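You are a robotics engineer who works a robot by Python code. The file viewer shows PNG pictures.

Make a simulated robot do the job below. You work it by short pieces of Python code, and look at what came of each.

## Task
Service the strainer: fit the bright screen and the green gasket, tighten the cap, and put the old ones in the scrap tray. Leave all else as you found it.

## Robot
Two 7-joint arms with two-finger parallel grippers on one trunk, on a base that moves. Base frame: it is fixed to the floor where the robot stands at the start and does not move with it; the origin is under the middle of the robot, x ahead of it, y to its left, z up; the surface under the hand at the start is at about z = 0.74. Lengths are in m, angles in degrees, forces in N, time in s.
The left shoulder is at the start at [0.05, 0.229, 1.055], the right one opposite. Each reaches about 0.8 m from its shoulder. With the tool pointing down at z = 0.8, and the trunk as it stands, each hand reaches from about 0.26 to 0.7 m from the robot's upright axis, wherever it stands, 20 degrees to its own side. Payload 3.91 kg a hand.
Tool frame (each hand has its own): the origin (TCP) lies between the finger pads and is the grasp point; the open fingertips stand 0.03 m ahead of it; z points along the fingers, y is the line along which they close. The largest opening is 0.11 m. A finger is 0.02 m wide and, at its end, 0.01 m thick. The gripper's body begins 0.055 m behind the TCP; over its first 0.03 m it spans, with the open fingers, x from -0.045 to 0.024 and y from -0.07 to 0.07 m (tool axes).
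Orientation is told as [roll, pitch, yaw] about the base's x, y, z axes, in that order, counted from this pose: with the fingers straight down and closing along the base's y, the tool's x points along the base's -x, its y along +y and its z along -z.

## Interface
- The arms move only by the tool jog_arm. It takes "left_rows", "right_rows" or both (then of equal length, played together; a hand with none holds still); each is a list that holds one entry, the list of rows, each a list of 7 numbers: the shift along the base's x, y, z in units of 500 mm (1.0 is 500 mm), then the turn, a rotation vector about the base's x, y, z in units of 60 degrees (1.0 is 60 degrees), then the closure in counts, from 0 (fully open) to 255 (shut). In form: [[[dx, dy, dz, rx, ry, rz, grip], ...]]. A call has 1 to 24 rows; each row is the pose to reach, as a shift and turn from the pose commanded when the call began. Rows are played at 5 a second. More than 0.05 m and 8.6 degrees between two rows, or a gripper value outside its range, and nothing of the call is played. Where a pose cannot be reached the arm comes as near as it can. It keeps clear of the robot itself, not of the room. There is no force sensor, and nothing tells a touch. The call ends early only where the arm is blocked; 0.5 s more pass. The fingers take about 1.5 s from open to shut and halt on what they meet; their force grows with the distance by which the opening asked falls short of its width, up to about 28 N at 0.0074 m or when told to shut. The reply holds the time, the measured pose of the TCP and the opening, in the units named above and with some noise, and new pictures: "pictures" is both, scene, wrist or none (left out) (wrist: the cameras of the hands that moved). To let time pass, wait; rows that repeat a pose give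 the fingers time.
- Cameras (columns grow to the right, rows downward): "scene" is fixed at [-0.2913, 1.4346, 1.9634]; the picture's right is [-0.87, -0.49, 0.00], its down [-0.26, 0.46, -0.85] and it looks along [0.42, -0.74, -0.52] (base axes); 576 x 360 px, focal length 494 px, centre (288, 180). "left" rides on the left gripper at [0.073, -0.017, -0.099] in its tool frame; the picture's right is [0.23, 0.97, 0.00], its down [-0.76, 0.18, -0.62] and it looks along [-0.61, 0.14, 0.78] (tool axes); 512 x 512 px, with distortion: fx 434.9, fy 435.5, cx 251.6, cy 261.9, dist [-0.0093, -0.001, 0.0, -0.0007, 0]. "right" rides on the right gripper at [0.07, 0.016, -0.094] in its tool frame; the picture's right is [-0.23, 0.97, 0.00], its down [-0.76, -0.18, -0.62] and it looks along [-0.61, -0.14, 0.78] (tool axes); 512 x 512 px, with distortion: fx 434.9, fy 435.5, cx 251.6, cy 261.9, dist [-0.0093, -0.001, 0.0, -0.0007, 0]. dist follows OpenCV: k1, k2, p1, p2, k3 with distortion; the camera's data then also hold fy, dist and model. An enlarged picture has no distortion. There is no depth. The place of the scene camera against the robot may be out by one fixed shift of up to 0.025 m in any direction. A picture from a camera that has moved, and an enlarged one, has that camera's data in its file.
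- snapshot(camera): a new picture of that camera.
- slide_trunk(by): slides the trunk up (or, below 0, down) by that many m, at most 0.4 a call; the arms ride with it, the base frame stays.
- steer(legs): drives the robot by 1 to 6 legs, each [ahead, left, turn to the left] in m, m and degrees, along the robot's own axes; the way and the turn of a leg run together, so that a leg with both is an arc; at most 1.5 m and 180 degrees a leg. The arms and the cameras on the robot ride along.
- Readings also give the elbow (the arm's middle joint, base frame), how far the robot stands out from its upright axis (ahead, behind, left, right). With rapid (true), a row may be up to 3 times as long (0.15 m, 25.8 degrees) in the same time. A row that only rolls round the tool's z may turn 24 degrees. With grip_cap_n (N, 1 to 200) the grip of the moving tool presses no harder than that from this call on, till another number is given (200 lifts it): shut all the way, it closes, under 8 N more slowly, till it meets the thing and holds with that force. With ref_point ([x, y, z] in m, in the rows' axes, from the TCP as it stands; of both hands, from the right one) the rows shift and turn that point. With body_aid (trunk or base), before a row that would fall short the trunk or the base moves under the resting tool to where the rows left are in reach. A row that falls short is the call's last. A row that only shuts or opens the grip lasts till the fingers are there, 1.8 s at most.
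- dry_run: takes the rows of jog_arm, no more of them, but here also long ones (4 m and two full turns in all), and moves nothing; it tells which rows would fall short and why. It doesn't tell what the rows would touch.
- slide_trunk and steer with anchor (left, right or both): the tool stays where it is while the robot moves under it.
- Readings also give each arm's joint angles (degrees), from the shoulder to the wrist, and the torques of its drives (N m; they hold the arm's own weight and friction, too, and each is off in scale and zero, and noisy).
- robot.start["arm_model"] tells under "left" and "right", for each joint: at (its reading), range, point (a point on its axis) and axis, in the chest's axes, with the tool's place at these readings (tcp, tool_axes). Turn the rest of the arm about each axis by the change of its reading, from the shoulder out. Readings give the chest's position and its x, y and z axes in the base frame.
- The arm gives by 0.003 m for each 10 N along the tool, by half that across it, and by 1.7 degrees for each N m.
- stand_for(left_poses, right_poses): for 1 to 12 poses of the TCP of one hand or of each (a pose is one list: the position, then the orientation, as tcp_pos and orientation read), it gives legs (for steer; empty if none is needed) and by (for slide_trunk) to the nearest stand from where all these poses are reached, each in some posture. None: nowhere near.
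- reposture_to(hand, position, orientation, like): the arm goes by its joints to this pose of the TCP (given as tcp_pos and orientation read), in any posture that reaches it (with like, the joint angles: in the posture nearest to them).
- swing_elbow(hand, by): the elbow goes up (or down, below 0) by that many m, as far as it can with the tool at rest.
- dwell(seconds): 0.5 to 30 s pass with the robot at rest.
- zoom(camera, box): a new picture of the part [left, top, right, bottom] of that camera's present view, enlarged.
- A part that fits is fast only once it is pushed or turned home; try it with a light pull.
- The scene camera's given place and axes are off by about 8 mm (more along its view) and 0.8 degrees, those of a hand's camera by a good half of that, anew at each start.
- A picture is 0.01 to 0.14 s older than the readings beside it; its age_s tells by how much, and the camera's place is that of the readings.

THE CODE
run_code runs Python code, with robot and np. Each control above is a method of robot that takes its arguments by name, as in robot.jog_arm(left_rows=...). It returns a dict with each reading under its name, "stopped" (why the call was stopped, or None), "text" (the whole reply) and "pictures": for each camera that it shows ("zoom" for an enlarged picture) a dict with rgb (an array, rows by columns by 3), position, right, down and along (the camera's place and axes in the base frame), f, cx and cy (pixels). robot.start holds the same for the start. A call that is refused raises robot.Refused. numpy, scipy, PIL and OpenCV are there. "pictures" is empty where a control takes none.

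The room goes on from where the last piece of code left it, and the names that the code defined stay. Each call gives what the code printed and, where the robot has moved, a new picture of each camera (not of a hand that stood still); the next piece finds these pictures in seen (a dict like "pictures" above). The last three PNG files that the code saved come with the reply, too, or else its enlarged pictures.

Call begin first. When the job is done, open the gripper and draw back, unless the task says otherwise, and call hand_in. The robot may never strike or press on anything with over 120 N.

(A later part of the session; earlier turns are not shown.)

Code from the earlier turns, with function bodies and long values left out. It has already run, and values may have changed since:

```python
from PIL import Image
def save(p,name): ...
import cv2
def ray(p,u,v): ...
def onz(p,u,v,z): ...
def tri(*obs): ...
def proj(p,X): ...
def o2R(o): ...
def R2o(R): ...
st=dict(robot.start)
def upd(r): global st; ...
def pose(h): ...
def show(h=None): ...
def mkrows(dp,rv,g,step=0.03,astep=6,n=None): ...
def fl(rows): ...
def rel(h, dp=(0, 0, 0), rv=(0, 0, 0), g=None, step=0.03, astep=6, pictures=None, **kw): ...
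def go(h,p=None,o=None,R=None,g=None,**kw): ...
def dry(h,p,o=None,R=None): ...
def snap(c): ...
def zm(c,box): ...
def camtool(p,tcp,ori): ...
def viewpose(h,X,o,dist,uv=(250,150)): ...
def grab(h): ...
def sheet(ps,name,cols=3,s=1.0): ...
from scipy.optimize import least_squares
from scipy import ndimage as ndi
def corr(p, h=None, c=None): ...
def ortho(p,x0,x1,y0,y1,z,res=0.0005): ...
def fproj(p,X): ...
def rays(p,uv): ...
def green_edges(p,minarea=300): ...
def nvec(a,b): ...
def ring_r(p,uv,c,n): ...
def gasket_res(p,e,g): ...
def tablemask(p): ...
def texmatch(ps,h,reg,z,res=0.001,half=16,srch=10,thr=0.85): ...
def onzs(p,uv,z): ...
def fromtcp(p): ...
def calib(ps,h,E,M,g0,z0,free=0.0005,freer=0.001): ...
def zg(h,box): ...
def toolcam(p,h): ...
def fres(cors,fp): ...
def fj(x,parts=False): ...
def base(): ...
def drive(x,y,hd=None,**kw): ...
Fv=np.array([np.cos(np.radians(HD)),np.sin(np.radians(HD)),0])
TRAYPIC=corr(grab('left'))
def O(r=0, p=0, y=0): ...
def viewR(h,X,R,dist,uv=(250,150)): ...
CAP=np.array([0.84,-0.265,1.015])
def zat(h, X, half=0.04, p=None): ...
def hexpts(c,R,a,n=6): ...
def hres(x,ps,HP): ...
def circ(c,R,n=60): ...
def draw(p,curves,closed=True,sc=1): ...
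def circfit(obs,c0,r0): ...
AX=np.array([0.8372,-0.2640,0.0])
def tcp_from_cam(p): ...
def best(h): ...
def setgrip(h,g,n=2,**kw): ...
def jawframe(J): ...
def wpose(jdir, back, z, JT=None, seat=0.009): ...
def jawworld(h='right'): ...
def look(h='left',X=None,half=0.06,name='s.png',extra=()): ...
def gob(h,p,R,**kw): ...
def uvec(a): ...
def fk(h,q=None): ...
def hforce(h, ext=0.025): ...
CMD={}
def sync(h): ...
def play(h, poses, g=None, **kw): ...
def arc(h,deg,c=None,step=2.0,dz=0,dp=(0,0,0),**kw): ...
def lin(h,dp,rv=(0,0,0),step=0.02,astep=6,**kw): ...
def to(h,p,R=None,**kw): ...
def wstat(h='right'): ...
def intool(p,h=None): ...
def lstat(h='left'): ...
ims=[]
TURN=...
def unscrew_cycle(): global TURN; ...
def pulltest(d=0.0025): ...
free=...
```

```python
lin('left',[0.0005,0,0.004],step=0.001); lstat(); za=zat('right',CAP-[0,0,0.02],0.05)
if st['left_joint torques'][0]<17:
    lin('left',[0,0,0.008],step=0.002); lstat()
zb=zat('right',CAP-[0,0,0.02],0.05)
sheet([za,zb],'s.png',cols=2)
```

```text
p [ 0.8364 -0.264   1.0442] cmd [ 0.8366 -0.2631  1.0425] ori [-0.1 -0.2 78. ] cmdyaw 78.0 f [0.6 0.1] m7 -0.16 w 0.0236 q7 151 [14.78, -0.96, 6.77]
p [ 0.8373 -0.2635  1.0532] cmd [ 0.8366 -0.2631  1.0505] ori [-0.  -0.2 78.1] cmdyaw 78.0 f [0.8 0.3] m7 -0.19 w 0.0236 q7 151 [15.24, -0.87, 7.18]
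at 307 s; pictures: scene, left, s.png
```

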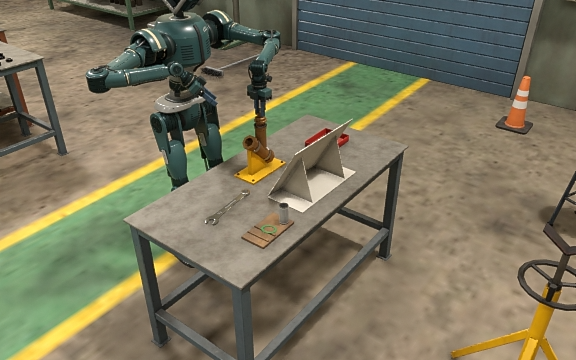

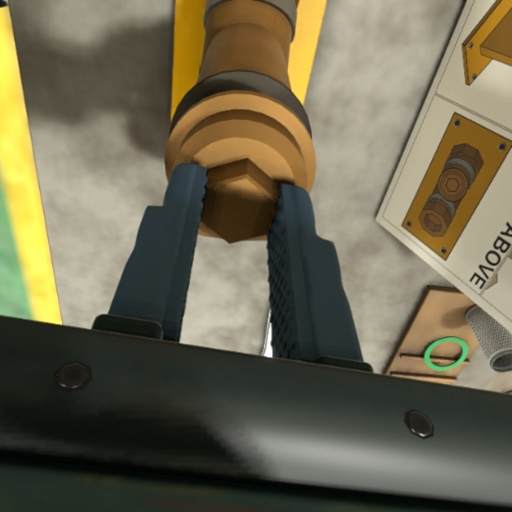

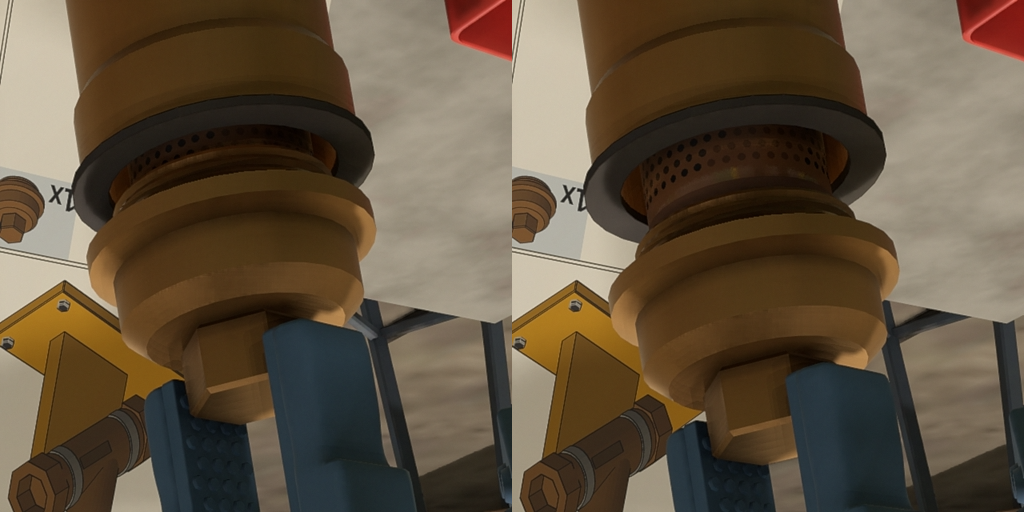

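```python
lin('left',[0,0,0.03],step=0.005); lstat()
z=zat('right',CAP+[0,0,0.005],0.065); pL=best('left')[0]
cur=[circ([pL[0],pL[1],pL[2]-d],r) for d,r in [(0.0325,0.019),(0.0535,0.029),(0.0615,0.022)]]+[circ(AX+[0,0,0.979],0.030),circ(AX+[0,0,0.994],0.019)]
Image.fromarray(draw(z,cur,sc=2)).save('s.png')
```

```text
p [ 0.8372 -0.2618  1.0828] cmd [ 0.8366 -0.2631  1.0805] ori [-0.  -0.2 78. ] cmdyaw 78.0 f [ 0.7 -0.1] m7 -0.15 w 0.0236 q7 151 [15.3, -0.38, 7.42]
at 309 s; pictures: scene, left, s.png
```

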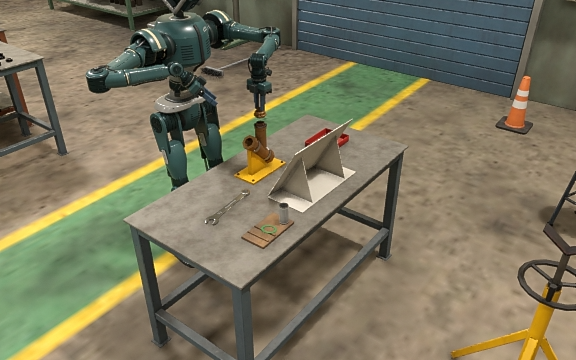

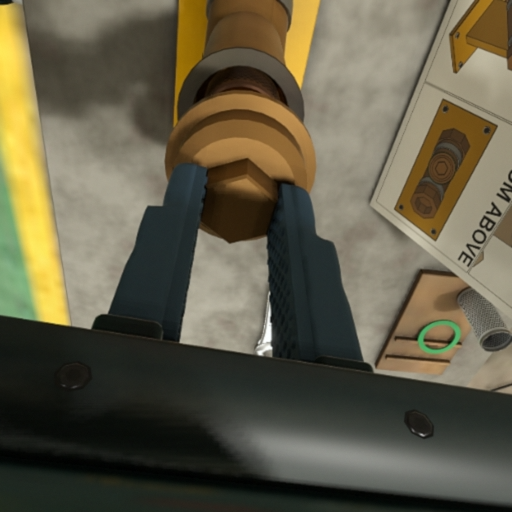

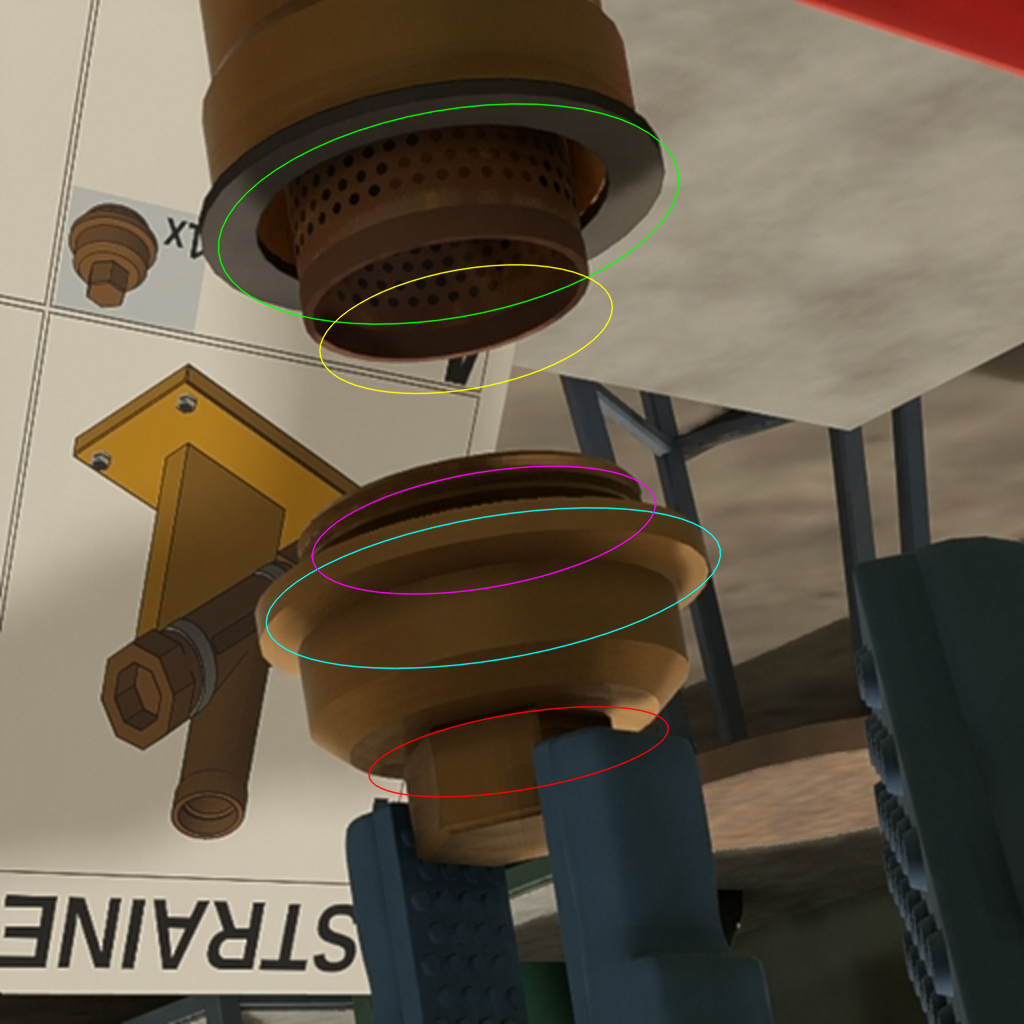

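```python
CAPSPOT=np.array([0.905,-0.485,0.0])
lin('left',[0,0,0.02]); lin('left',CAPSPOT+[0,0,1.10]-CMD['left'][0],rv=[0,0,-120],astep=8); lin('left',[0,0,0],rv=[0,0,-146.4],astep=12)
print(dry('left',CAPSPOT+[0,0,0.80],R=CMD['left'][1]))
to('left',CAPSPOT+[0,0,0.83],step=0.03); sync('left'); lstat()
to('left',CAPSPOT+[0,0,0.808],O(0,0,0),step=0.01); lstat()
for i in range(4):
    lin('left',[0,0,-0.0015]); lstat()
```

```text
every row is in reach
p [ 0.9056 -0.4862  0.8289] cmd [ 0.9056 -0.4862  0.8289] ori [  0.   -0.3 171.6] cmdyaw 171.6 f [0.5 0.3] m7 -0.18 w 0.0236 q7 -120 [10.62, 0.52, 6.0]
p [ 0.9058 -0.485   0.8106] cmd [ 0.905 -0.485  0.808] ori [  0.   -0.3 171.6] cmdyaw 171.6 f [0.  0.6] m7 -0.18 w 0.0236 q7 -120 [11.03, 0.66, 5.46]
p [ 0.9055 -0.4851  0.8099] cmd [ 0.905  -0.485   0.8065] ori [  0.   -0.3 171.6] cmdyaw 171.6 f [0.3 0.4] m7 -0.13 w 0.0236 q7 -120 [10.46, 0.29, 6.08]
p [ 0.9069 -0.4854  0.8095] cmd [ 0.905 -0.485  0.805] ori [  0.   -0.3 171.6] cmdyaw 171.6 f [0.2 0.6] m7 -0.16 w 0.0236 q7 -120 [10.97, -0.1, 5.63]
p [ 0.9055 -0.4835  0.8064] cmd [ 0.905  -0.485   0.8035] ori [  0.1  -0.4 171.5] cmdyaw 171.6 f [0.4 0.5] m7 -0.16 w 0.0236 q7 -120 [10.1, 1.12, 5.83]
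p [ 0.9058 -0.4842  0.8062] cmd [ 0.905 -0.485  0.802] ori [  0.   -0.3 171.6] cmdyaw 171.6 f [0.7 0.8] m7 -0.19 w 0.0236 q7 -120 [10.46, 0.65, 5.21]
at 321 s; pictures: scene, left
```

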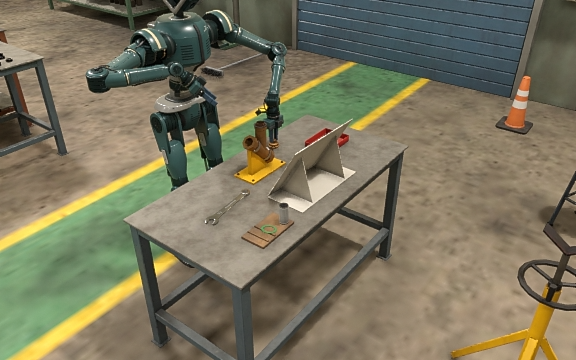

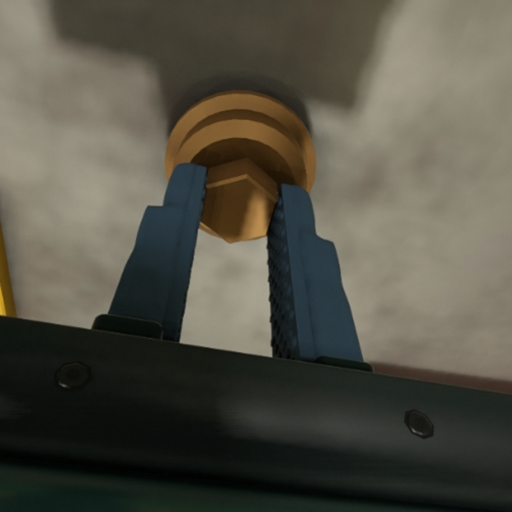

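```python
def tau(h,n=3):
    T=[np.array(st[h+'_joint torques'])]
    for i in range(n-1):
        upd(robot.dwell(seconds=0.5)); T.append(np.array(st[h+'_joint torques']))
    return np.mean(T,0)
def vforce(h,t0,n=3):
    # downward force exerted by the hand, from the change of the first four drives
    P,A,T=fk(h); d=tau(h,n)-t0
    j=np.array([np.cross(A[i],T-P[i])[2] for i in range(4)])
    return -(j@d[:4])/(j@j)
t0=tau('left',4)
for i in range(5):
    lin('left',[0,0,-0.001]); f=vforce('left',t0); print(best('left')[0],CMD['left'][0][2],'down force %.1f'%f)
    if f>3: break
```

```text
[ 0.9059 -0.4845  0.8054] 0.8010000000000003 down force -0.3
[ 0.9058 -0.4845  0.8052] 0.8000000000000003 down force -0.2
[ 0.9057 -0.4846  0.8051] 0.7990000000000003 down force 3.1
at 327 s; pictures: scene
```

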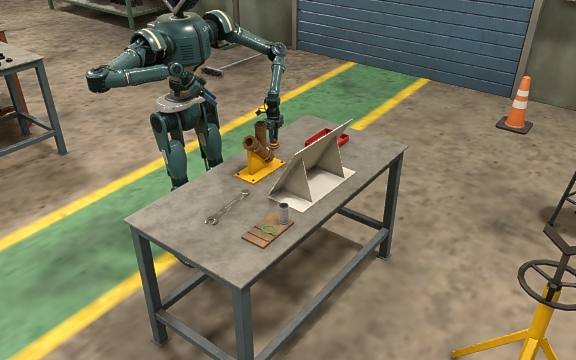

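```python
lin('left',[0,0,0.001]); CAPREST=best('left'); setgrip('left',120,2)
lin('left',[0,0,0.06],step=0.015); capic=grab('left')
to('left',[0.90,-0.46,1.10],g=0,step=0.035); sync('left')
SEAT=AX+[0,0,0.979]
SV=[]
for ang,d in [((0,0,0),0.21),((0,-30,-20),0.22),((0,15,-20),0.22)]:
    R=O(*ang); p=viewR('left',SEAT+[0,0,0.005],R,d,(250,150)); t=dry('left',p,R=R); print(p,t[:90])
    if not t.startswith('every'): continue
    to('left',p,R,step=0.03); upd(robot.dwell(seconds=0.5)); SV.append(zat('left',SEAT+[0,0,0.003],0.04))
sheet(SV+[capic],'s.png',cols=2); sync('left')
```

```text
[ 0.8468 -0.2641  1.0773] every row is in reach
[ 0.8936 -0.2919  1.0659] every row is in reach
[ 0.8264 -0.2556  1.0864] every row is in reach
at 339 s; pictures: scene, left, s.png
```

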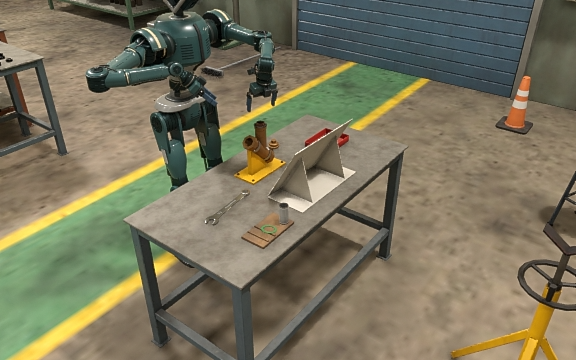

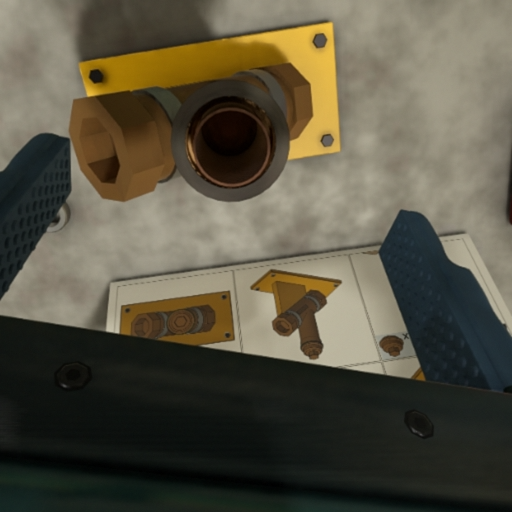

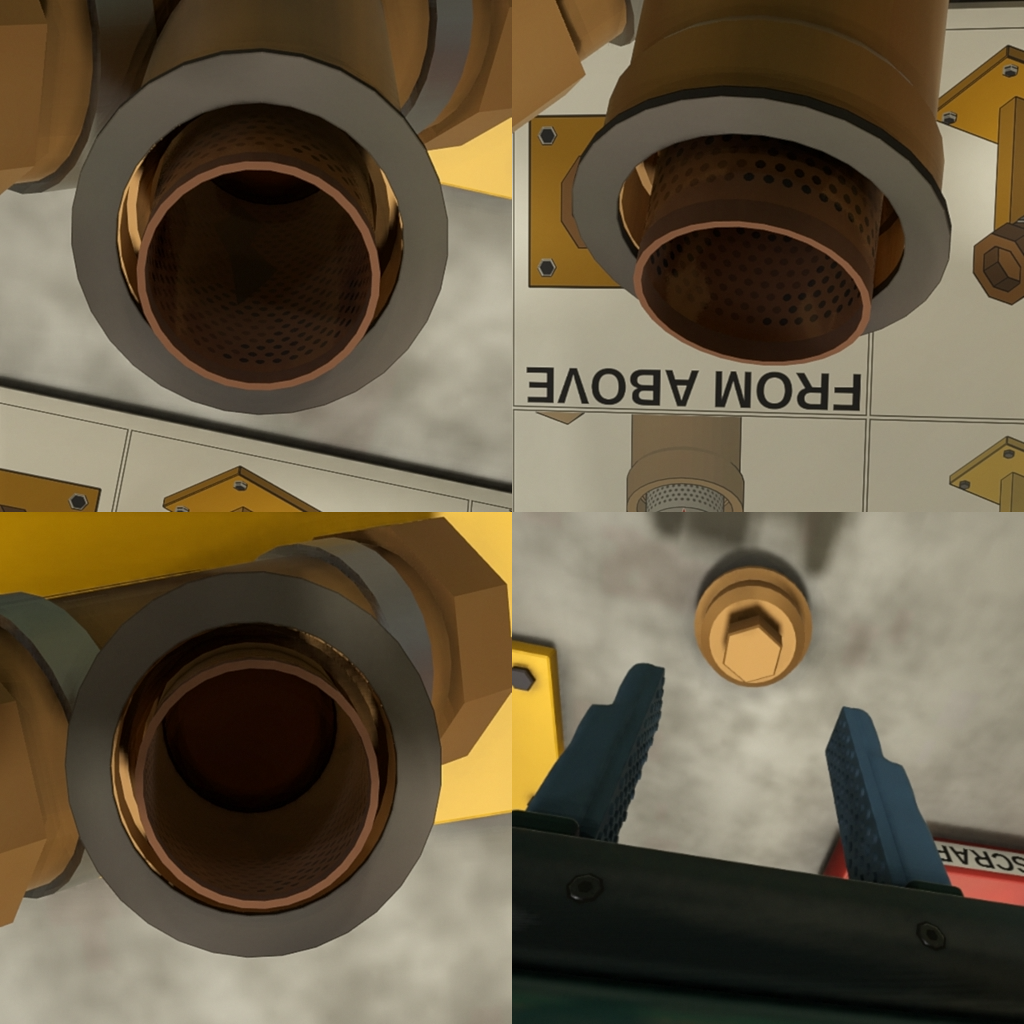

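```python
print('gasket outer',circfit([(SV[0],[(262,52),(71,235),(448,235),(260,414)]),(SV[1],[(235,97),(62,190),(438,225),(120,115),(380,137)]),(SV[2],[(255,60),(65,260),(441,250),(255,445)])],SEAT,0.03))
print('gasket inner',circfit([(SV[0],[(262,103),(117,235),(404,235)]),(SV[1],[(240,133),(106,205),(393,232)]),(SV[2],[(255,110),(111,255),(398,250),(255,402)])],SEAT,0.023))
print('screen top',circfit([(SV[0],[(260,162),(138,277),(381,277),(260,391)]),(SV[1],[(235,221),(121,280),(360,305),(255,364)]),(SV[2],[(258,147),(134,275),(381,272),(257,398)])],SEAT+[0,0,.013],0.019))
def edgefit(ps,c0,r0,w=5,tilt=False,fixr=False,fixz=False,it=3,verbose=True,sign=0,arc_=None):
    x=np.r_[c0,r0,0,0]
    def pts(x,t):
        n=nvec(x[4],x[5]); a=np.cross([0,1,0],n); a/=np.linalg.norm(a); b=np.cross(n,a)
        return x[:3]+x[3]*(np.outer(np.cos(t),a)+np.outer(np.sin(t),b))
    t=np.radians(np.arange(0,360,5) if arc_ is None else arc_)
    for k in range(it):
        obs=[]
        for p in ps:
            im=cv2.GaussianBlur(p['rgb'].astype(np.float32),(0,0),0.8)
            uv=fproj(p,pts(x,t)); tg=fproj(p,pts(x,t+0.01))-uv; n=np.stack([tg[:,1],-tg[:,0]],1); n/=np.linalg.norm(n,axis=1,keepdims=True)
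            n*=np.sign(((uv-fproj(p,x[:3]))*n).sum(1))[:,None]
            ww=w if k==0 else max(2.5,w/2); s=np.arange(-ww,ww+.01,0.25)
            S=uv[:,None,:]+s[None,:,None]*n[:,None,:]
            V=np.stack([ndi.map_coordinates(im[...,c],[S[...,1],S[...,0]],order=1,mode='nearest') for c in range(3)],-1)
            G=np.gradient(V,axis=1)*4; G=np.linalg.norm(G,axis=2) if sign==0 else sign*G.sum(2)/1.73
            j=G.argmax(1); ok=(G.max(1)>5)&(j>0)&(j<len(s)-1)
            obs.append((p,S[np.arange(len(t)),j][ok],n[ok],t[ok]))
        free=[0,1]+([] if fixz else [2])+([] if fixr else [3])+([4,5] if tilt else [])
        def f(y):
            xx=x.copy(); xx[free]=y
            return np.concatenate([((fproj(p,pts(xx,tt))-e)*n).sum(1) for p,e,n,tt in obs])
        s_=least_squares(f,x[free],loss='cauchy',f_scale=1.0,x_scale=[0.001 if i<4 else 0.03 for i in free]); x[free]=s_.x
    if verbose: print(x,'n',len(s_.fun),'med px %.2f'%np.median(np.abs(s_.fun)))
    return x
```

```text
gasket outer (array([ 0.8365, -0.2632,  0.9769,  0.0301]), np.float64(0.000737359557964451))
gasket inner (array([ 0.8368, -0.2634,  0.9776,  0.0229]), np.float64(0.0008258769031886919))
screen top (array([ 0.8363, -0.2634,  0.9889,  0.0186]), np.float64(0.000849611962366594))
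at 339 s; pictures: none, as the robot has not moved
```

```python
AX=np.array([0.8370,-0.2636,0.0])
def gcount(w): return int(round(255*(1-w/0.1097)))
Rg=O(0,0,90)
to('left',AX+[0,0,1.05],Rg,g=gcount(0.076),astep=8); sync('left')
to('left',AX+[0,0,1.012],Rg,step=0.01); lstat()
z=zat('left',AX+[0,0,0.977],0.05)
x=edgefit([z],AX+[0,0,0.977],0.0301,w=10,fixr=True)
p,R=best('left'); q=intool(z); print('tool frame',(x[:3]-z['position'])@np.stack([z['right'],z['down'],z['along']],1)@np.stack([q['right'],q['down'],q['along']])+q['position'])
sheet([draw(z,[circ(x[:3],x[3])]),zat('right',AX+[0,0,0.98],0.06)],'s.png',cols=2)
```

```text
p [ 0.8364 -0.2612  1.0122] cmd [ 0.837  -0.2636  1.012 ] ori [  0.    0.2 -98.4] cmdyaw -98.4 f [0.5 0.5] m7 -0.15 w 0.0760 q7 -26 [13.83, -0.85, 6.16]
[ 0.8373 -0.2636  0.9768  0.0301  0.      0.    ] n 71 med px 0.76
tool frame [-0.0016  0.0015  0.0356]
at 344 s; pictures: scene, left, s.png
```

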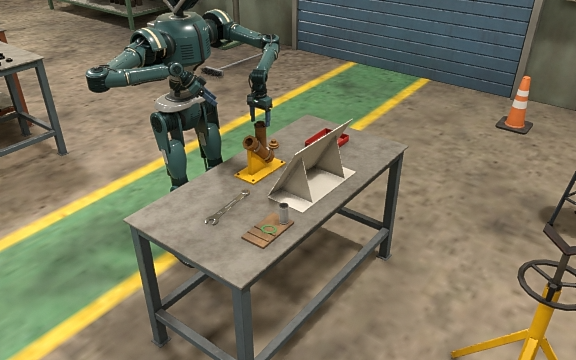

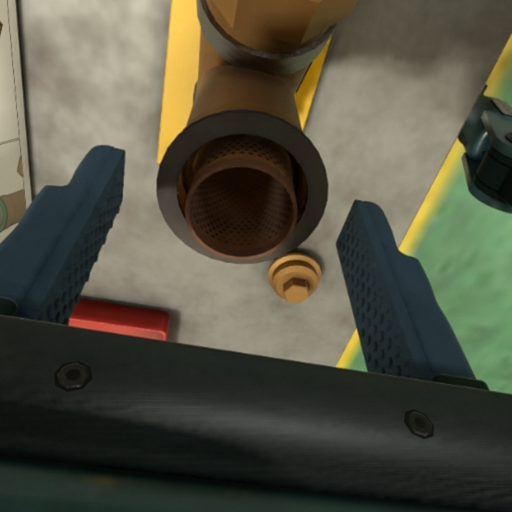

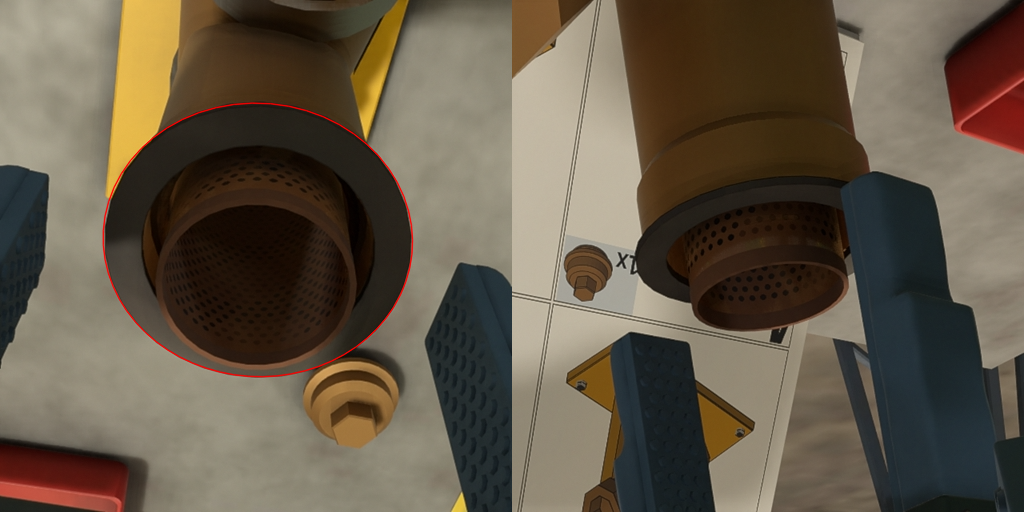

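```python
def w2t(X,z):
    q=intool(z); return (np.array(X)-z['position'])@np.stack([z['right'],z['down'],z['along']],1)@np.stack([q['right'],q['down'],q['along']])+q['position']
def tmove(h,d,**kw): return lin(h,CMD[h][1]@np.array(d),**kw)
tmove('left',[-0.0016,0.0015,0.0112],step=0.004); lstat()
z=zat('left',AX+[0,0,0.977],0.05); x=edgefit([z],AX+[0,0,0.977],0.0301,w=10,fixr=True); print(w2t(x[:3],z))
setgrip('left',255,4,grip_cap_n=10); lstat()
za=zat('right',AX+[0,0,0.98],0.06)
lin('left',[0,0,0.006],step=0.002); lstat()
zb=zat('right',AX+[0,0,0.98],0.06)
sheet([za,zb],'s.png',cols=2)
```

```text
p [ 0.8366 -0.2651  1.0014] cmd [ 0.8383 -0.2654  1.0008] ori [ -0.    0.1 -98.4] cmdyaw -98.4 f [0.8 0.4] m7 -0.17 w 0.0760 q7 -26 [13.8, -0.61, 6.55]
[ 0.8375 -0.265   0.9761  0.0301  0.      0.    ] n 72 med px 0.77
[0.0015 0.0007 0.0248]
p [ 0.8372 -0.2649  1.0023] cmd [ 0.8383 -0.2654  1.0008] ori [ -0.3  -0.1 -98.5] cmdyaw -98.4 f [0.6 0.3] m7 -0.13 w 0.0598 q7 -26 [14.18, -0.51, 6.23]
p [ 0.838  -0.2644  1.0086] cmd [ 0.8383 -0.2654  1.0068] ori [ -0.3  -0.  -98.5] cmdyaw -98.4 f [0.8 0.3] m7 -0.23 w 0.0598 q7 -26 [14.32, -0.85, 6.23]
at 348 s; pictures: scene, left, s.png
```

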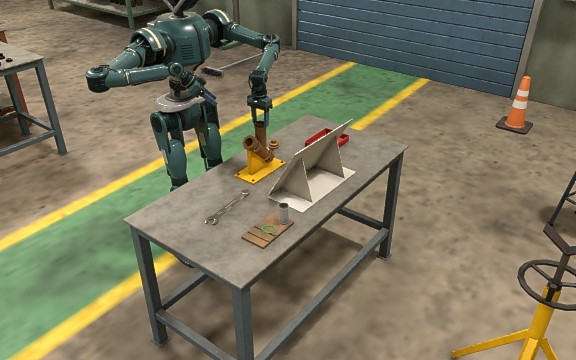

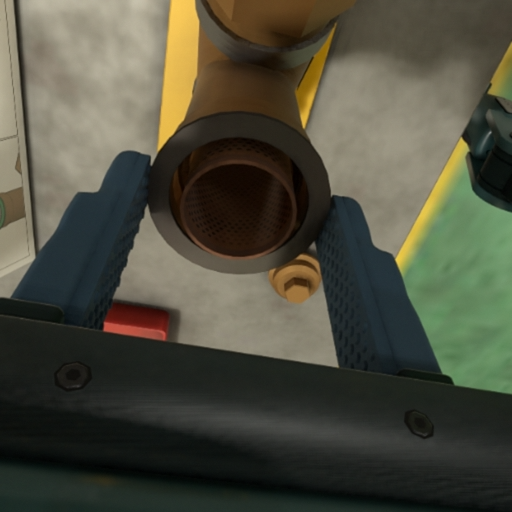

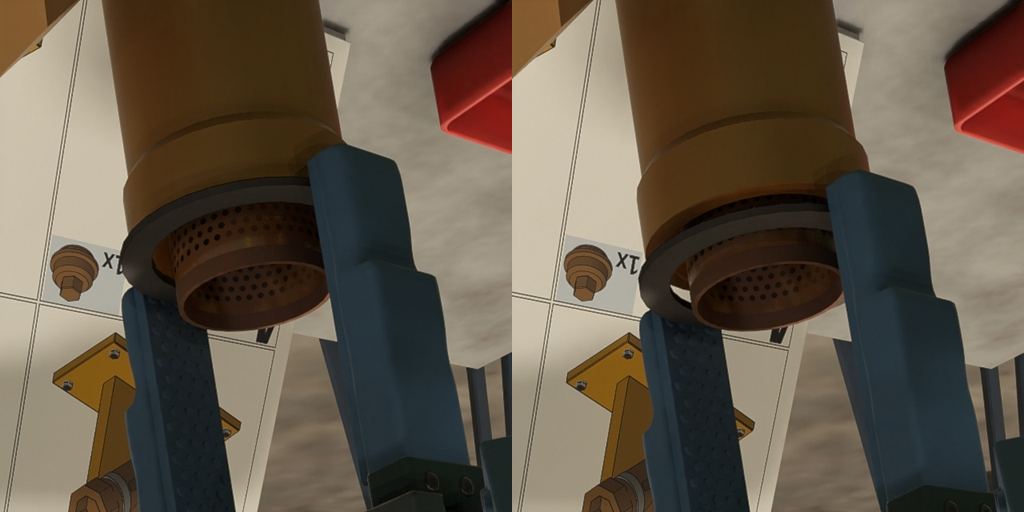

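```python
lin('left',[0,0,0.05],step=0.005)
TC=onzs(TRAYPIC,[(268,110),(415,145),(376,236),(248,212)],0.775); print(TC,TC.mean(0))
Tc=TC.mean(0); Tc[2]=0
print(dry('left',Tc+[0,0,0.78],R=O(0,0,0)))
to('left',[0.80,-0.60,1.06],O(0,0,0),step=0.025,astep=6)
to('left',Tc+[0.02,0,0.95],step=0.025); sync('left')
T2=corr(grab('left'))
Image.fromarray(draw(T2,[TC],sc=2)).save('s.png')
```

```text
[[ 0.7738 -0.5578  0.775 ]
 [ 0.745  -0.752   0.775 ]
 [ 0.5998 -0.739   0.775 ]
 [ 0.6255 -0.5448  0.775 ]] [ 0.686  -0.6484  0.775 ]
left hand would fall short: row 12, 13 (row 12: joint 7 at its end (1 is at the shoulder); short by 0.034 m and 6.0 degrees; the last pose is in reach with the trunk moved by -0.15 m; with body_aid the robot looks for a place from which the rows are in reach)
at 356 s; pictures: scene, left, s.png
```

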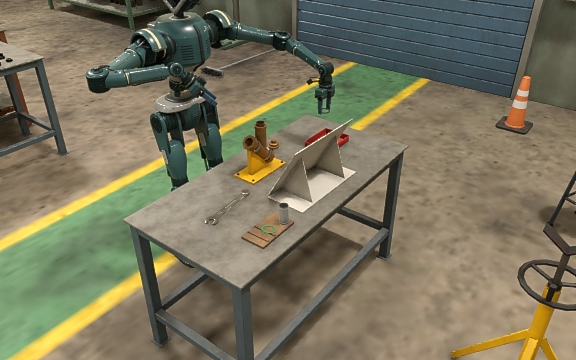

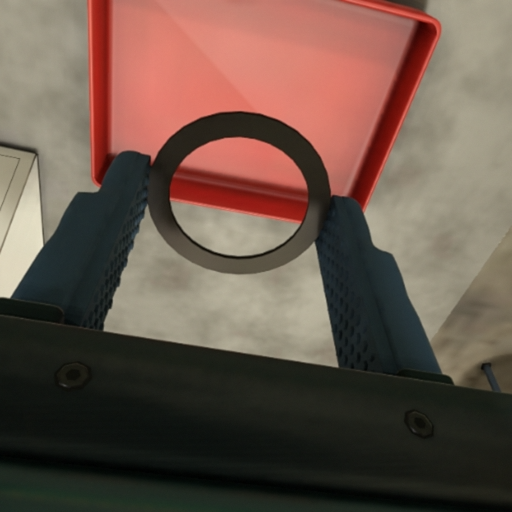

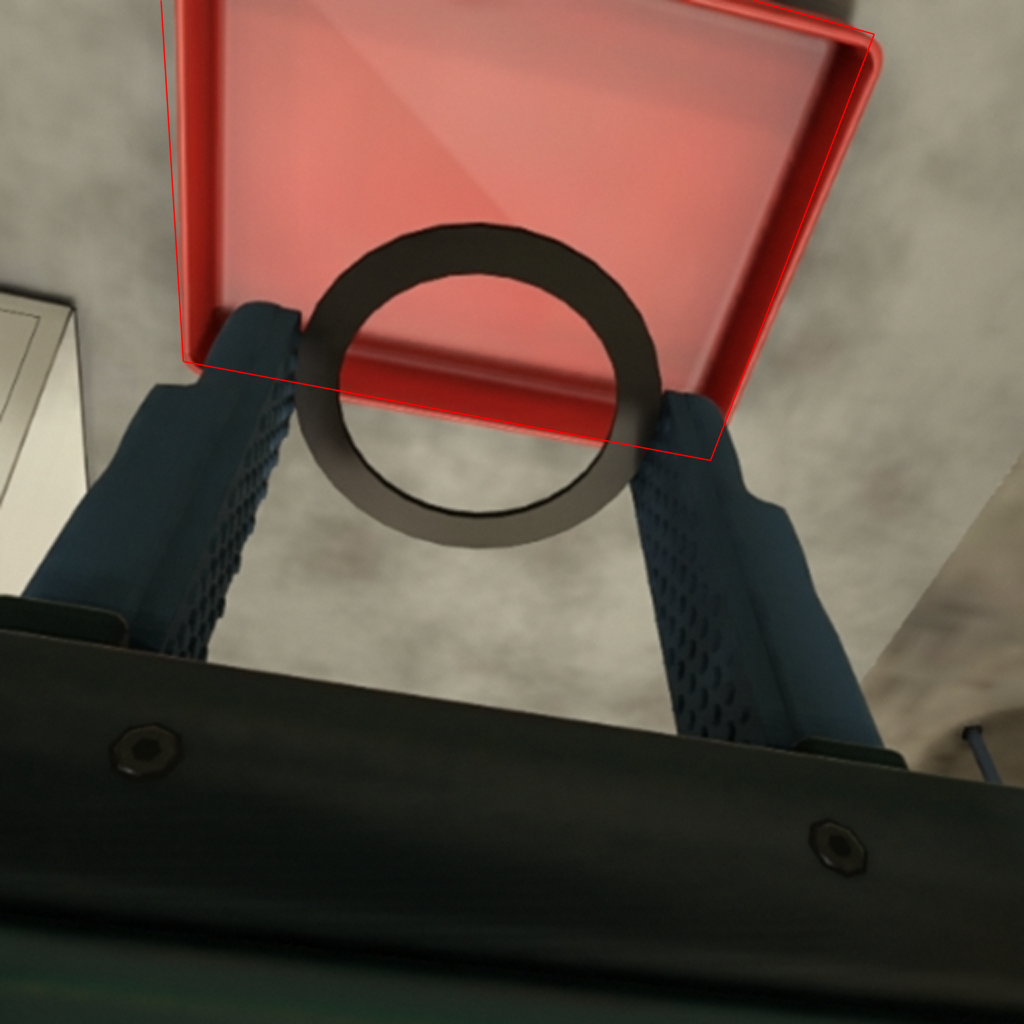

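```python
GS=np.array([0.705,-0.690,0.0])
to('left',GS+[0,0,0.97])
upd(robot.slide_trunk(by=-0.13)); sync('left'); sync('right'); print(st['stands out']); print(dry('left',GS+[0,0,0.777],R=O(0,0,0)))
to('left',GS+[0,0,0.79],O(0,0,0),step=0.015); sync('left'); lstat()
t0=tau('left',3)
to('left',GS+[0,0,0.779],step=0.005); lstat(); print(vforce('left',t0))
```

```text
time: 356.2
left_tcp_pos: [0.7057, -0.6499, 0.9531]
left_orientation: [-0.2, 0.1, 172.1]
left_width: 0.0598
left_joint angles: [75.2, 41.0, -89.8, 47.9, -91.9, 75.5, -172.4]
left_joint torques: [14.43, 0.39, 4.57, 0.19, 0.17, 0.0, -0.15]
left_elbow: [0.9898, -0.7083, 1.2198]
left hand out of reach, 
[0.624, 0.295, 0.475, 0.587]
left hand would fall short: row 1, 2 (row 1: joint 7 at its end (1 is at the shoulder); short by 0.028 m and 0.0 degrees; another posture of the arm reaches the last pose; with body_aid the robot looks for a place from which the rows are in reach)
time: 358.7
left_tcp_pos: [0.7066, -0.6534, 0.8211]
left_orientation: [-0.2, 0.1, 172.0]
left_width: 0.0598
left_joint angles: [74.6, 41.0, -89.4, 47.5, -92.1, 75.1, -172.9]
left_joint torques: [13.38, 0.69, 5.35, 0.33, 0.15, -0.09, -0.17]
left_elbow: [0.9876, -0.7096, 1.0888]
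left hand out of reach
p [ 0.7058 -0.6541  0.8211] cmd [ 0.7058 -0.6541  0.8211] ori [ -0.1   0.  172. ] cmdyaw 172.0 f [-0.2  0.8] m7 -0.17 w 0.0598 q7 -173 [13.38, 0.69, 5.35]
time: 360.3
left_tcp_pos: [0.7081, -0.6576, 0.818]
left_orientation: [0.1, -0.4, 172.6]
left_width: 0.0598
left_joint angles: [74.2, 41.9, -89.5, 48.5, -92.4, 74.3, -172.2]
left_joint torques: [13.12, 0.82, 4.82, 0.12, 0.07, -0.05, -0.19]
left_elbow: [0.9941, -0.7144, 1.0872]
left hand out of reach,
p [ 0.7077 -0.658   0.8177] cmd [ 0.7077 -0.658   0.8177] ori [  0.1  -0.4 172.6] cmdyaw 172.6 f [-0.1  0.4] m7 -0.19 w 0.0598 q7 -172 [13.12, 0.82, 4.82]
0.5884783562367748
at 361 s; pictures: scene, right, left
```

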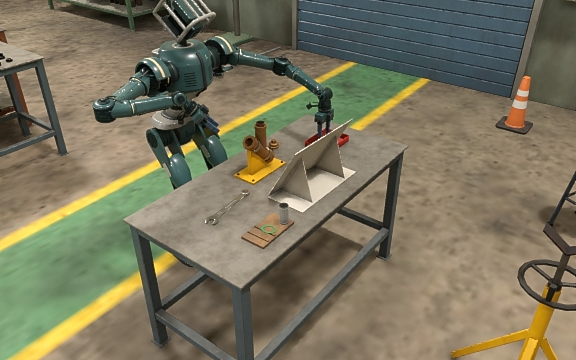

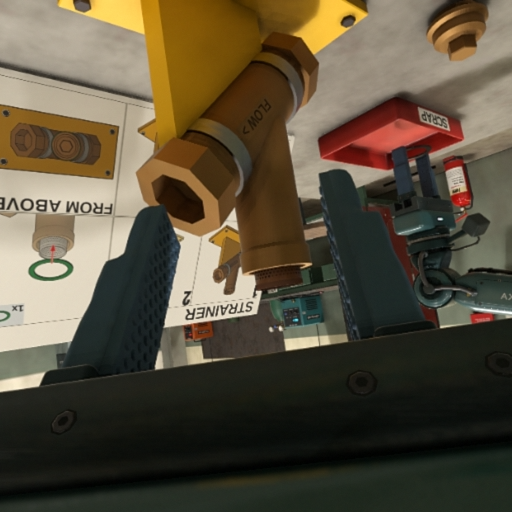

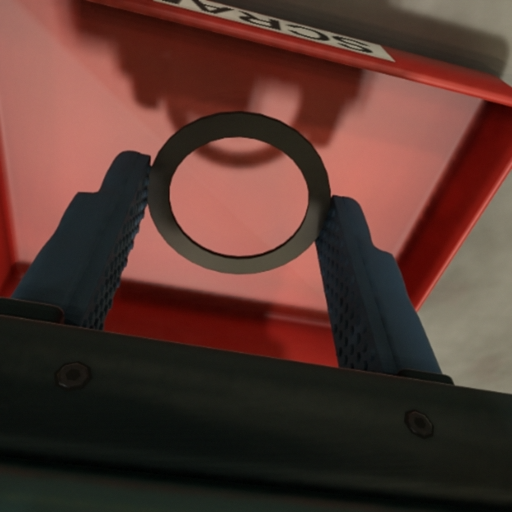

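```python
sync('left'); to('left',GS+[0,0,0.82],O(0,0,90),astep=8); sync('left'); lstat()
t0=tau('left',3)
to('left',GS+[0,0,0.780],O(0,0,90),step=0.01); lstat(); print(vforce('left',t0))
Image.fromarray(zg('left',[90,110,210,230])['rgb']).save('s.png')
```

```text
p [ 0.7053 -0.6909  0.8195] cmd [ 0.7053 -0.6909  0.8195] ori [  0.2  -0.3 -98.6] cmdyaw -98.6 f [-0.4  0.5] m7 -0.22 w 0.0598 q7 -90 [13.11, 1.67, 4.48]
p [ 0.7053 -0.6887  0.7809] cmd [ 0.705 -0.69   0.78 ] ori [ -0.3   0.2 -98.3] cmdyaw -98.4 f [-0.1  0.6] m7 -0.18 w 0.0598 q7 -93 [13.93, 1.85, 3.58]
-0.4743627468515474
at 368 s; pictures: scene, left, s.png
```

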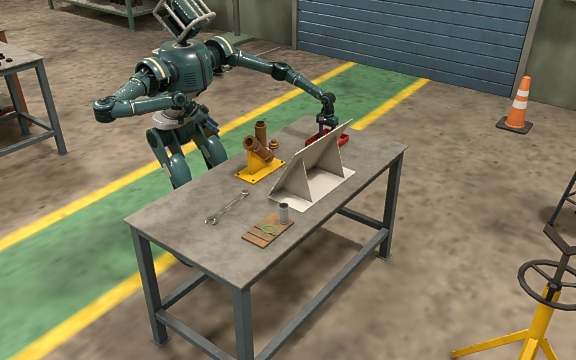

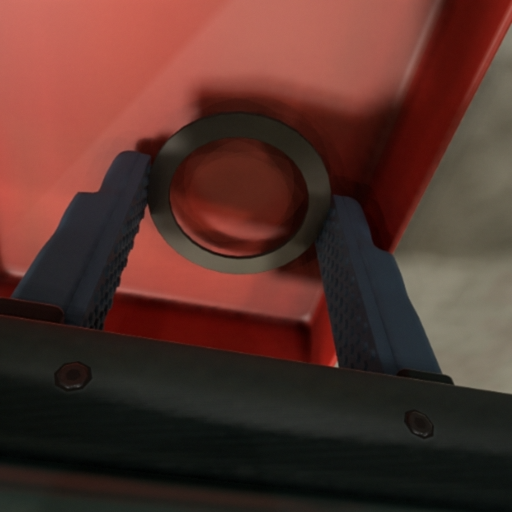

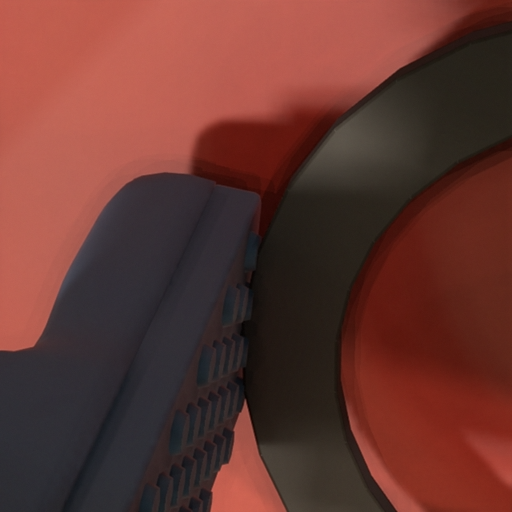

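```python
lin('left',Fv*0.008+[0,0,-0.004],step=0.003); print(vforce('left',t0))
setgrip('left',gcount(0.068),3)
lin('left',[0,0,0.10],step=0.02); ga=grab('left')
lin('left',[0.05,0.05,0.08],step=0.03)
upd(robot.slide_trunk(by=0.13)); sync('left'); sync('right'); show()
Image.fromarray(ga['rgb']).save('s.png')
```

```text
-0.9771979547791718
left [ 0.7463 -0.639   1.0849] [0.0, 0.3, -98.3] w 0.0686 q [86.5, 53.4, -85.8, 72.9, -92.1, 90.6, -70.6] el [1.0219, -0.7621, 1.2703]
right [ 1.002  -0.1284  1.1222] [-0.4, -44.8, -138.2] w 0.0541 q [69.4, 76.9, -75.5, 143.7, -113.0, 47.8, -157.7] el [1.2761, 0.205, 1.2552]
at 376 s; pictures: scene, right, left, s.png
```

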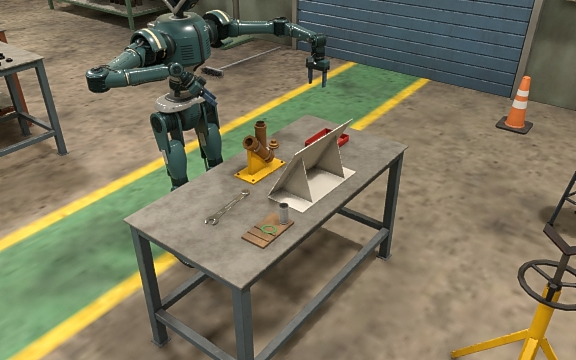

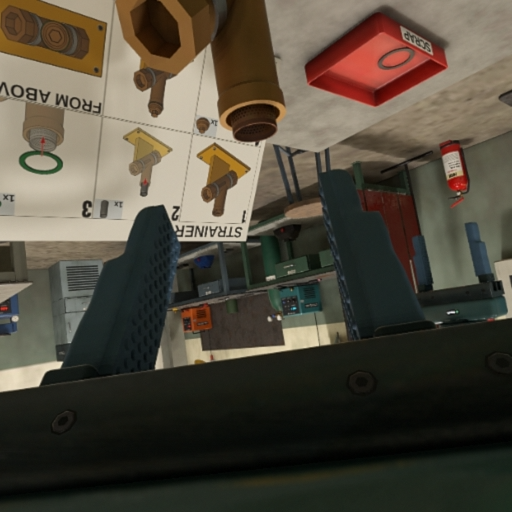

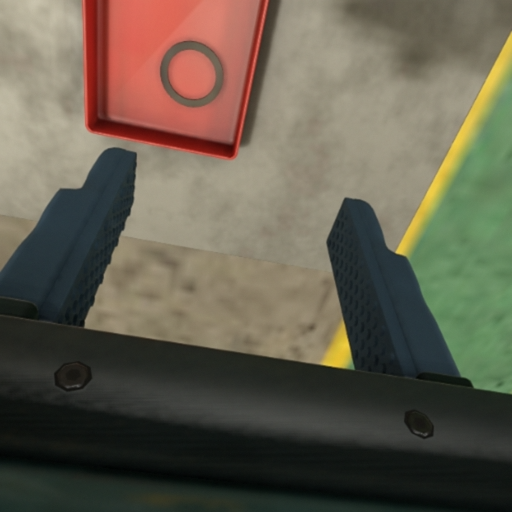

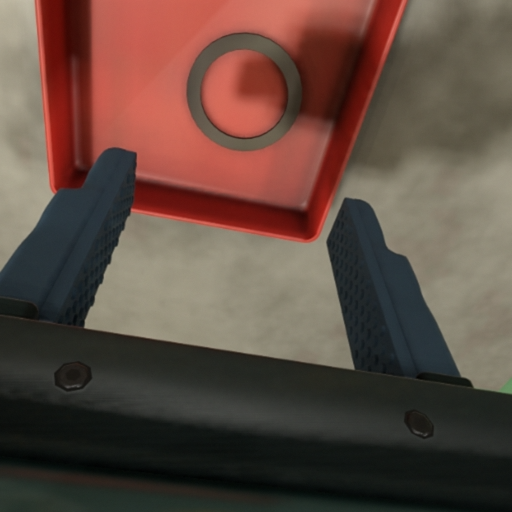

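```python
to('left',AX+[0,0,1.08],O(0,0,90),g=gcount(0.056),step=0.035); sync('left')
to('left',AX+[0,0,1.022],O(0,0,90),step=0.015); lstat()
z=zat('left',AX+[0,0,0.985],0.045)
x=edgefit([z],AX+[0,0,0.989],0.0186,w=10,fixr=True); print(w2t(x[:3],z))
x2=edgefit([z],AX+[0,0,0.975],0.029,w=10,fixz=True); print(w2t(x2[:3],z))
Image.fromarray(draw(z,[circ(x[:3],x[3]),circ(x2[:3],x2[3])],sc=2)).save('s.png')
```

```text
p [ 0.8354 -0.262   1.024 ] cmd [ 0.837  -0.2636  1.022 ] ori [  0.1  -0.2 -98.8] cmdyaw -98.4 f [0.3 0.3] m7 -0.12 w 0.0556 q7 -27 [13.61, -0.99, 6.2]
[ 0.8368 -0.2607  0.9942  0.0186  0.      0.    ] n 56 med px 1.09
[0.0033 0.0015 0.0305]
[ 0.8367 -0.2655  0.975   0.0277  0.      0.    ] n 49 med px 0.82
[-0.0014  0.0021  0.0497]
at 380 s; pictures: scene, left, s.png
```

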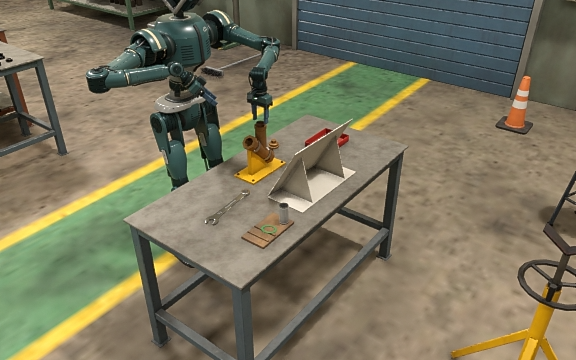

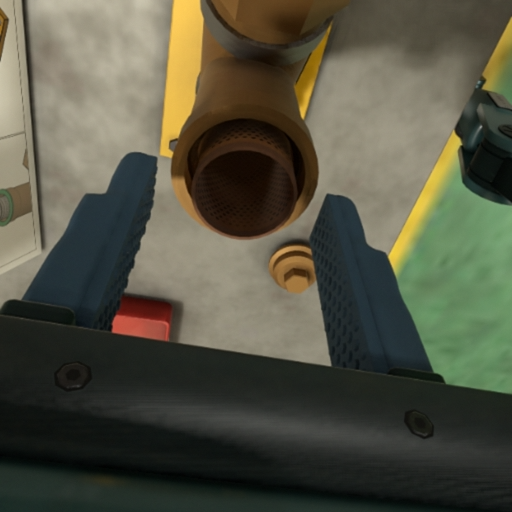

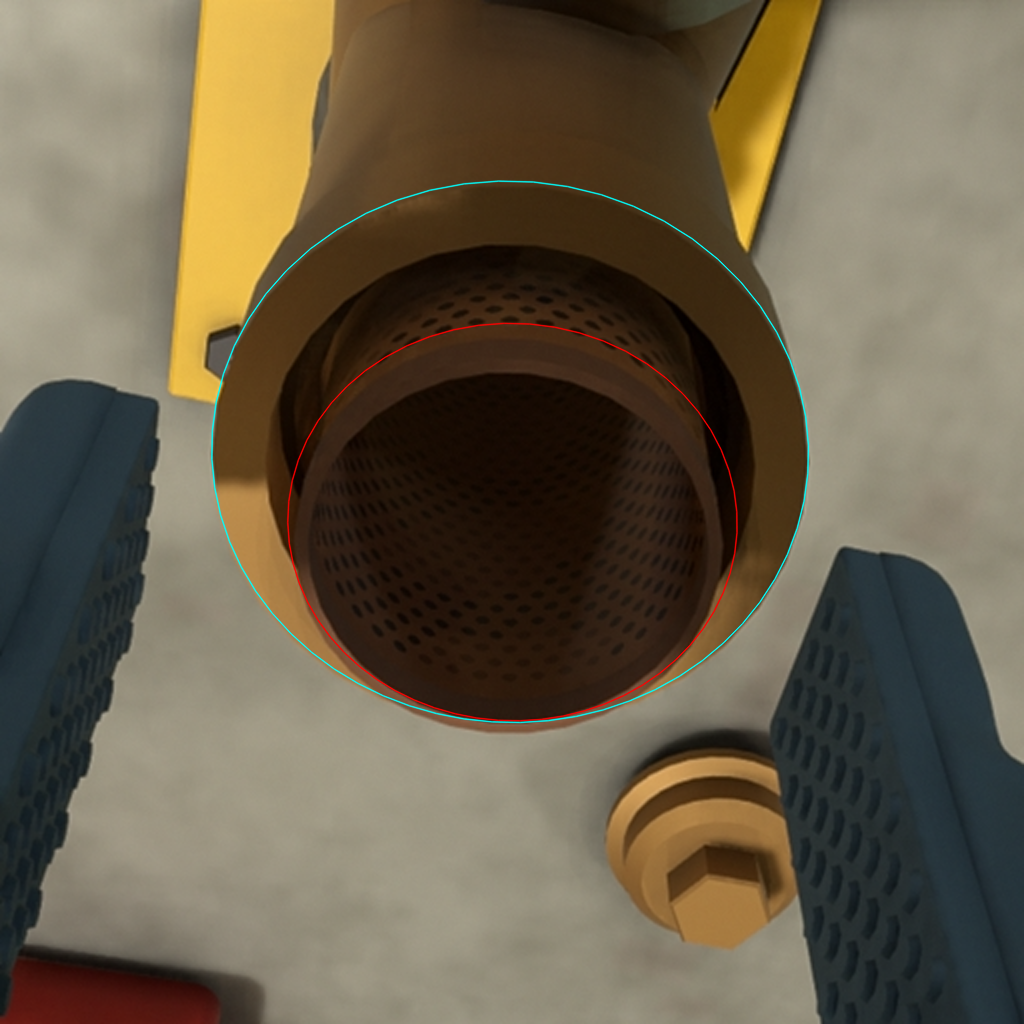

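```python
tmove('left',[-0.0012,0.0018,0.0178],step=0.005); lstat()
setgrip('left',255,4,grip_cap_n=14); lstat(); OLDG=best('left'); t0=tau('left',3)
za=zat('right',AX+[0,0,0.99],0.06)
lin('left',[0,0,0.01],step=0.003); lstat(); print(vforce('left',t0))
lin('left',[0,0,0.03],step=0.006); lstat(); print(vforce('left',t0))
zb=zat('right',AX+[0,0,1.0],0.06)
sheet([za,zb],'s.png',cols=2)
```

```text
p [ 0.8384 -0.2655  1.0051] cmd [ 0.8386 -0.2651  1.0042] ori [  0.1  -0.1 -98.7] cmdyaw -98.4 f [0.8 0.1] m7 -0.22 w 0.0556 q7 -26 [14.17, -1.19, 6.39]
p [ 0.8383 -0.2654  1.0051] cmd [ 0.8386 -0.2651  1.0042] ori [  0.1  -0.1 -98.7] cmdyaw -98.4 f [ 0.3 -0. ] m7 -0.22 w 0.0358 q7 -26 [13.8, -1.19, 5.95]
p [ 0.8376 -0.266   1.0159] cmd [ 0.8386 -0.2651  1.0142] ori [  0.1  -0.1 -98.7] cmdyaw -98.4 f [0.9 0.2] m7 -0.20 w 0.0358 q7 -26 [14.8, -1.5, 6.27]
-0.6783657529645665
p [ 0.8375 -0.2671  1.0458] cmd [ 0.8386 -0.2651  1.0442] ori [  0.2  -0.1 -98.7] cmdyaw -98.4 f [1.  0.2] m7 -0.17 w 0.0358 q7 -26 [14.19, -0.89, 6.44]
-0.8812078323936458
at 388 s; pictures: scene, left, s.png
```

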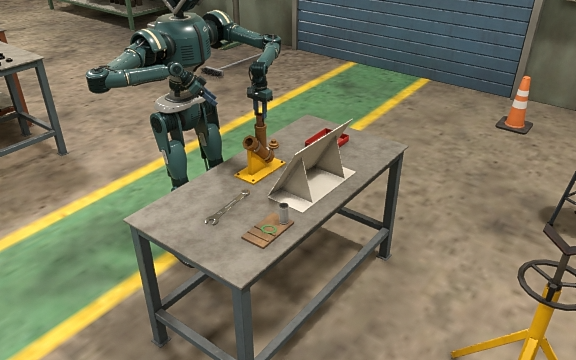

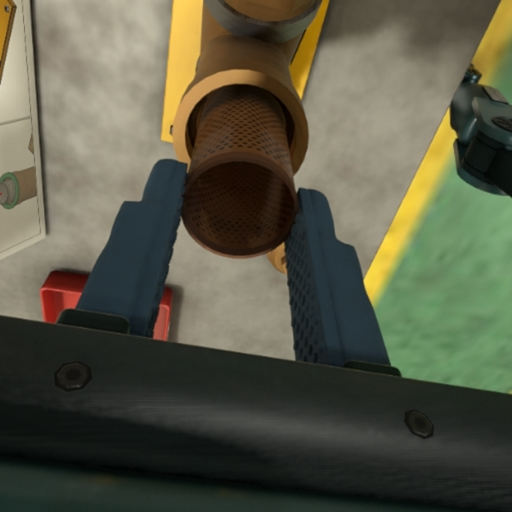

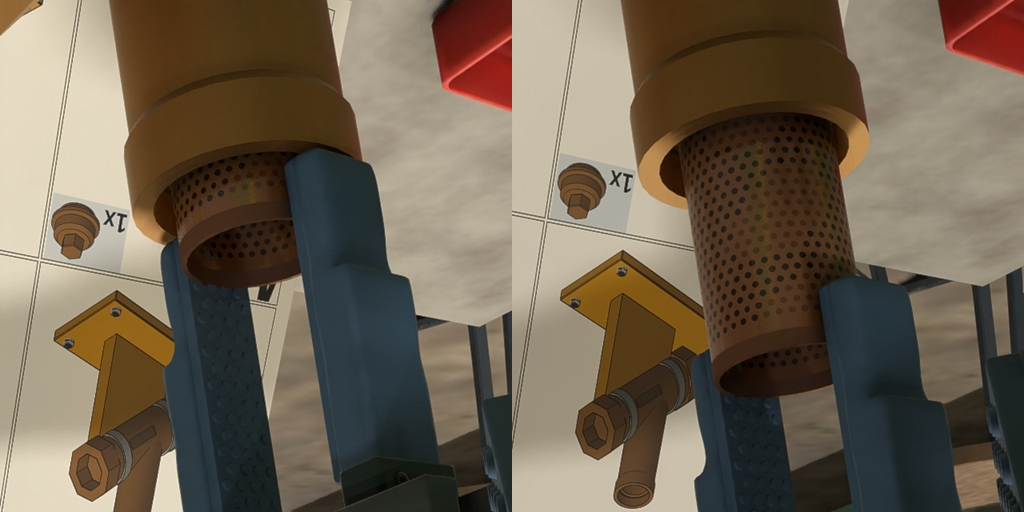

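```python
lin('left',[-0.001,0.0012,0.03],step=0.006); lin('left',[0,0,0.045],step=0.008); lstat()
z=zat('right',AX+[0,0,1.04],0.085); pL=best('left')[0]
cur=[circ([pL[0],pL[1],pL[2]-0.0163-d],0.0183) for d in [0,0.08,0.09]]+[circ(AX+[0,0,0.975],0.0277)]
Image.fromarray(draw(z,cur,sc=2)).save('s.png')
```

```text
p [ 0.8385 -0.2648  1.1204] cmd [ 0.8376 -0.2639  1.1192] ori [  0.2  -0.1 -98.7] cmdyaw -98.4 f [0.9 0.1] m7 -0.22 w 0.0358 q7 -25 [14.13, -1.08, 6.17]
at 392 s; pictures: scene, left, s.png
```

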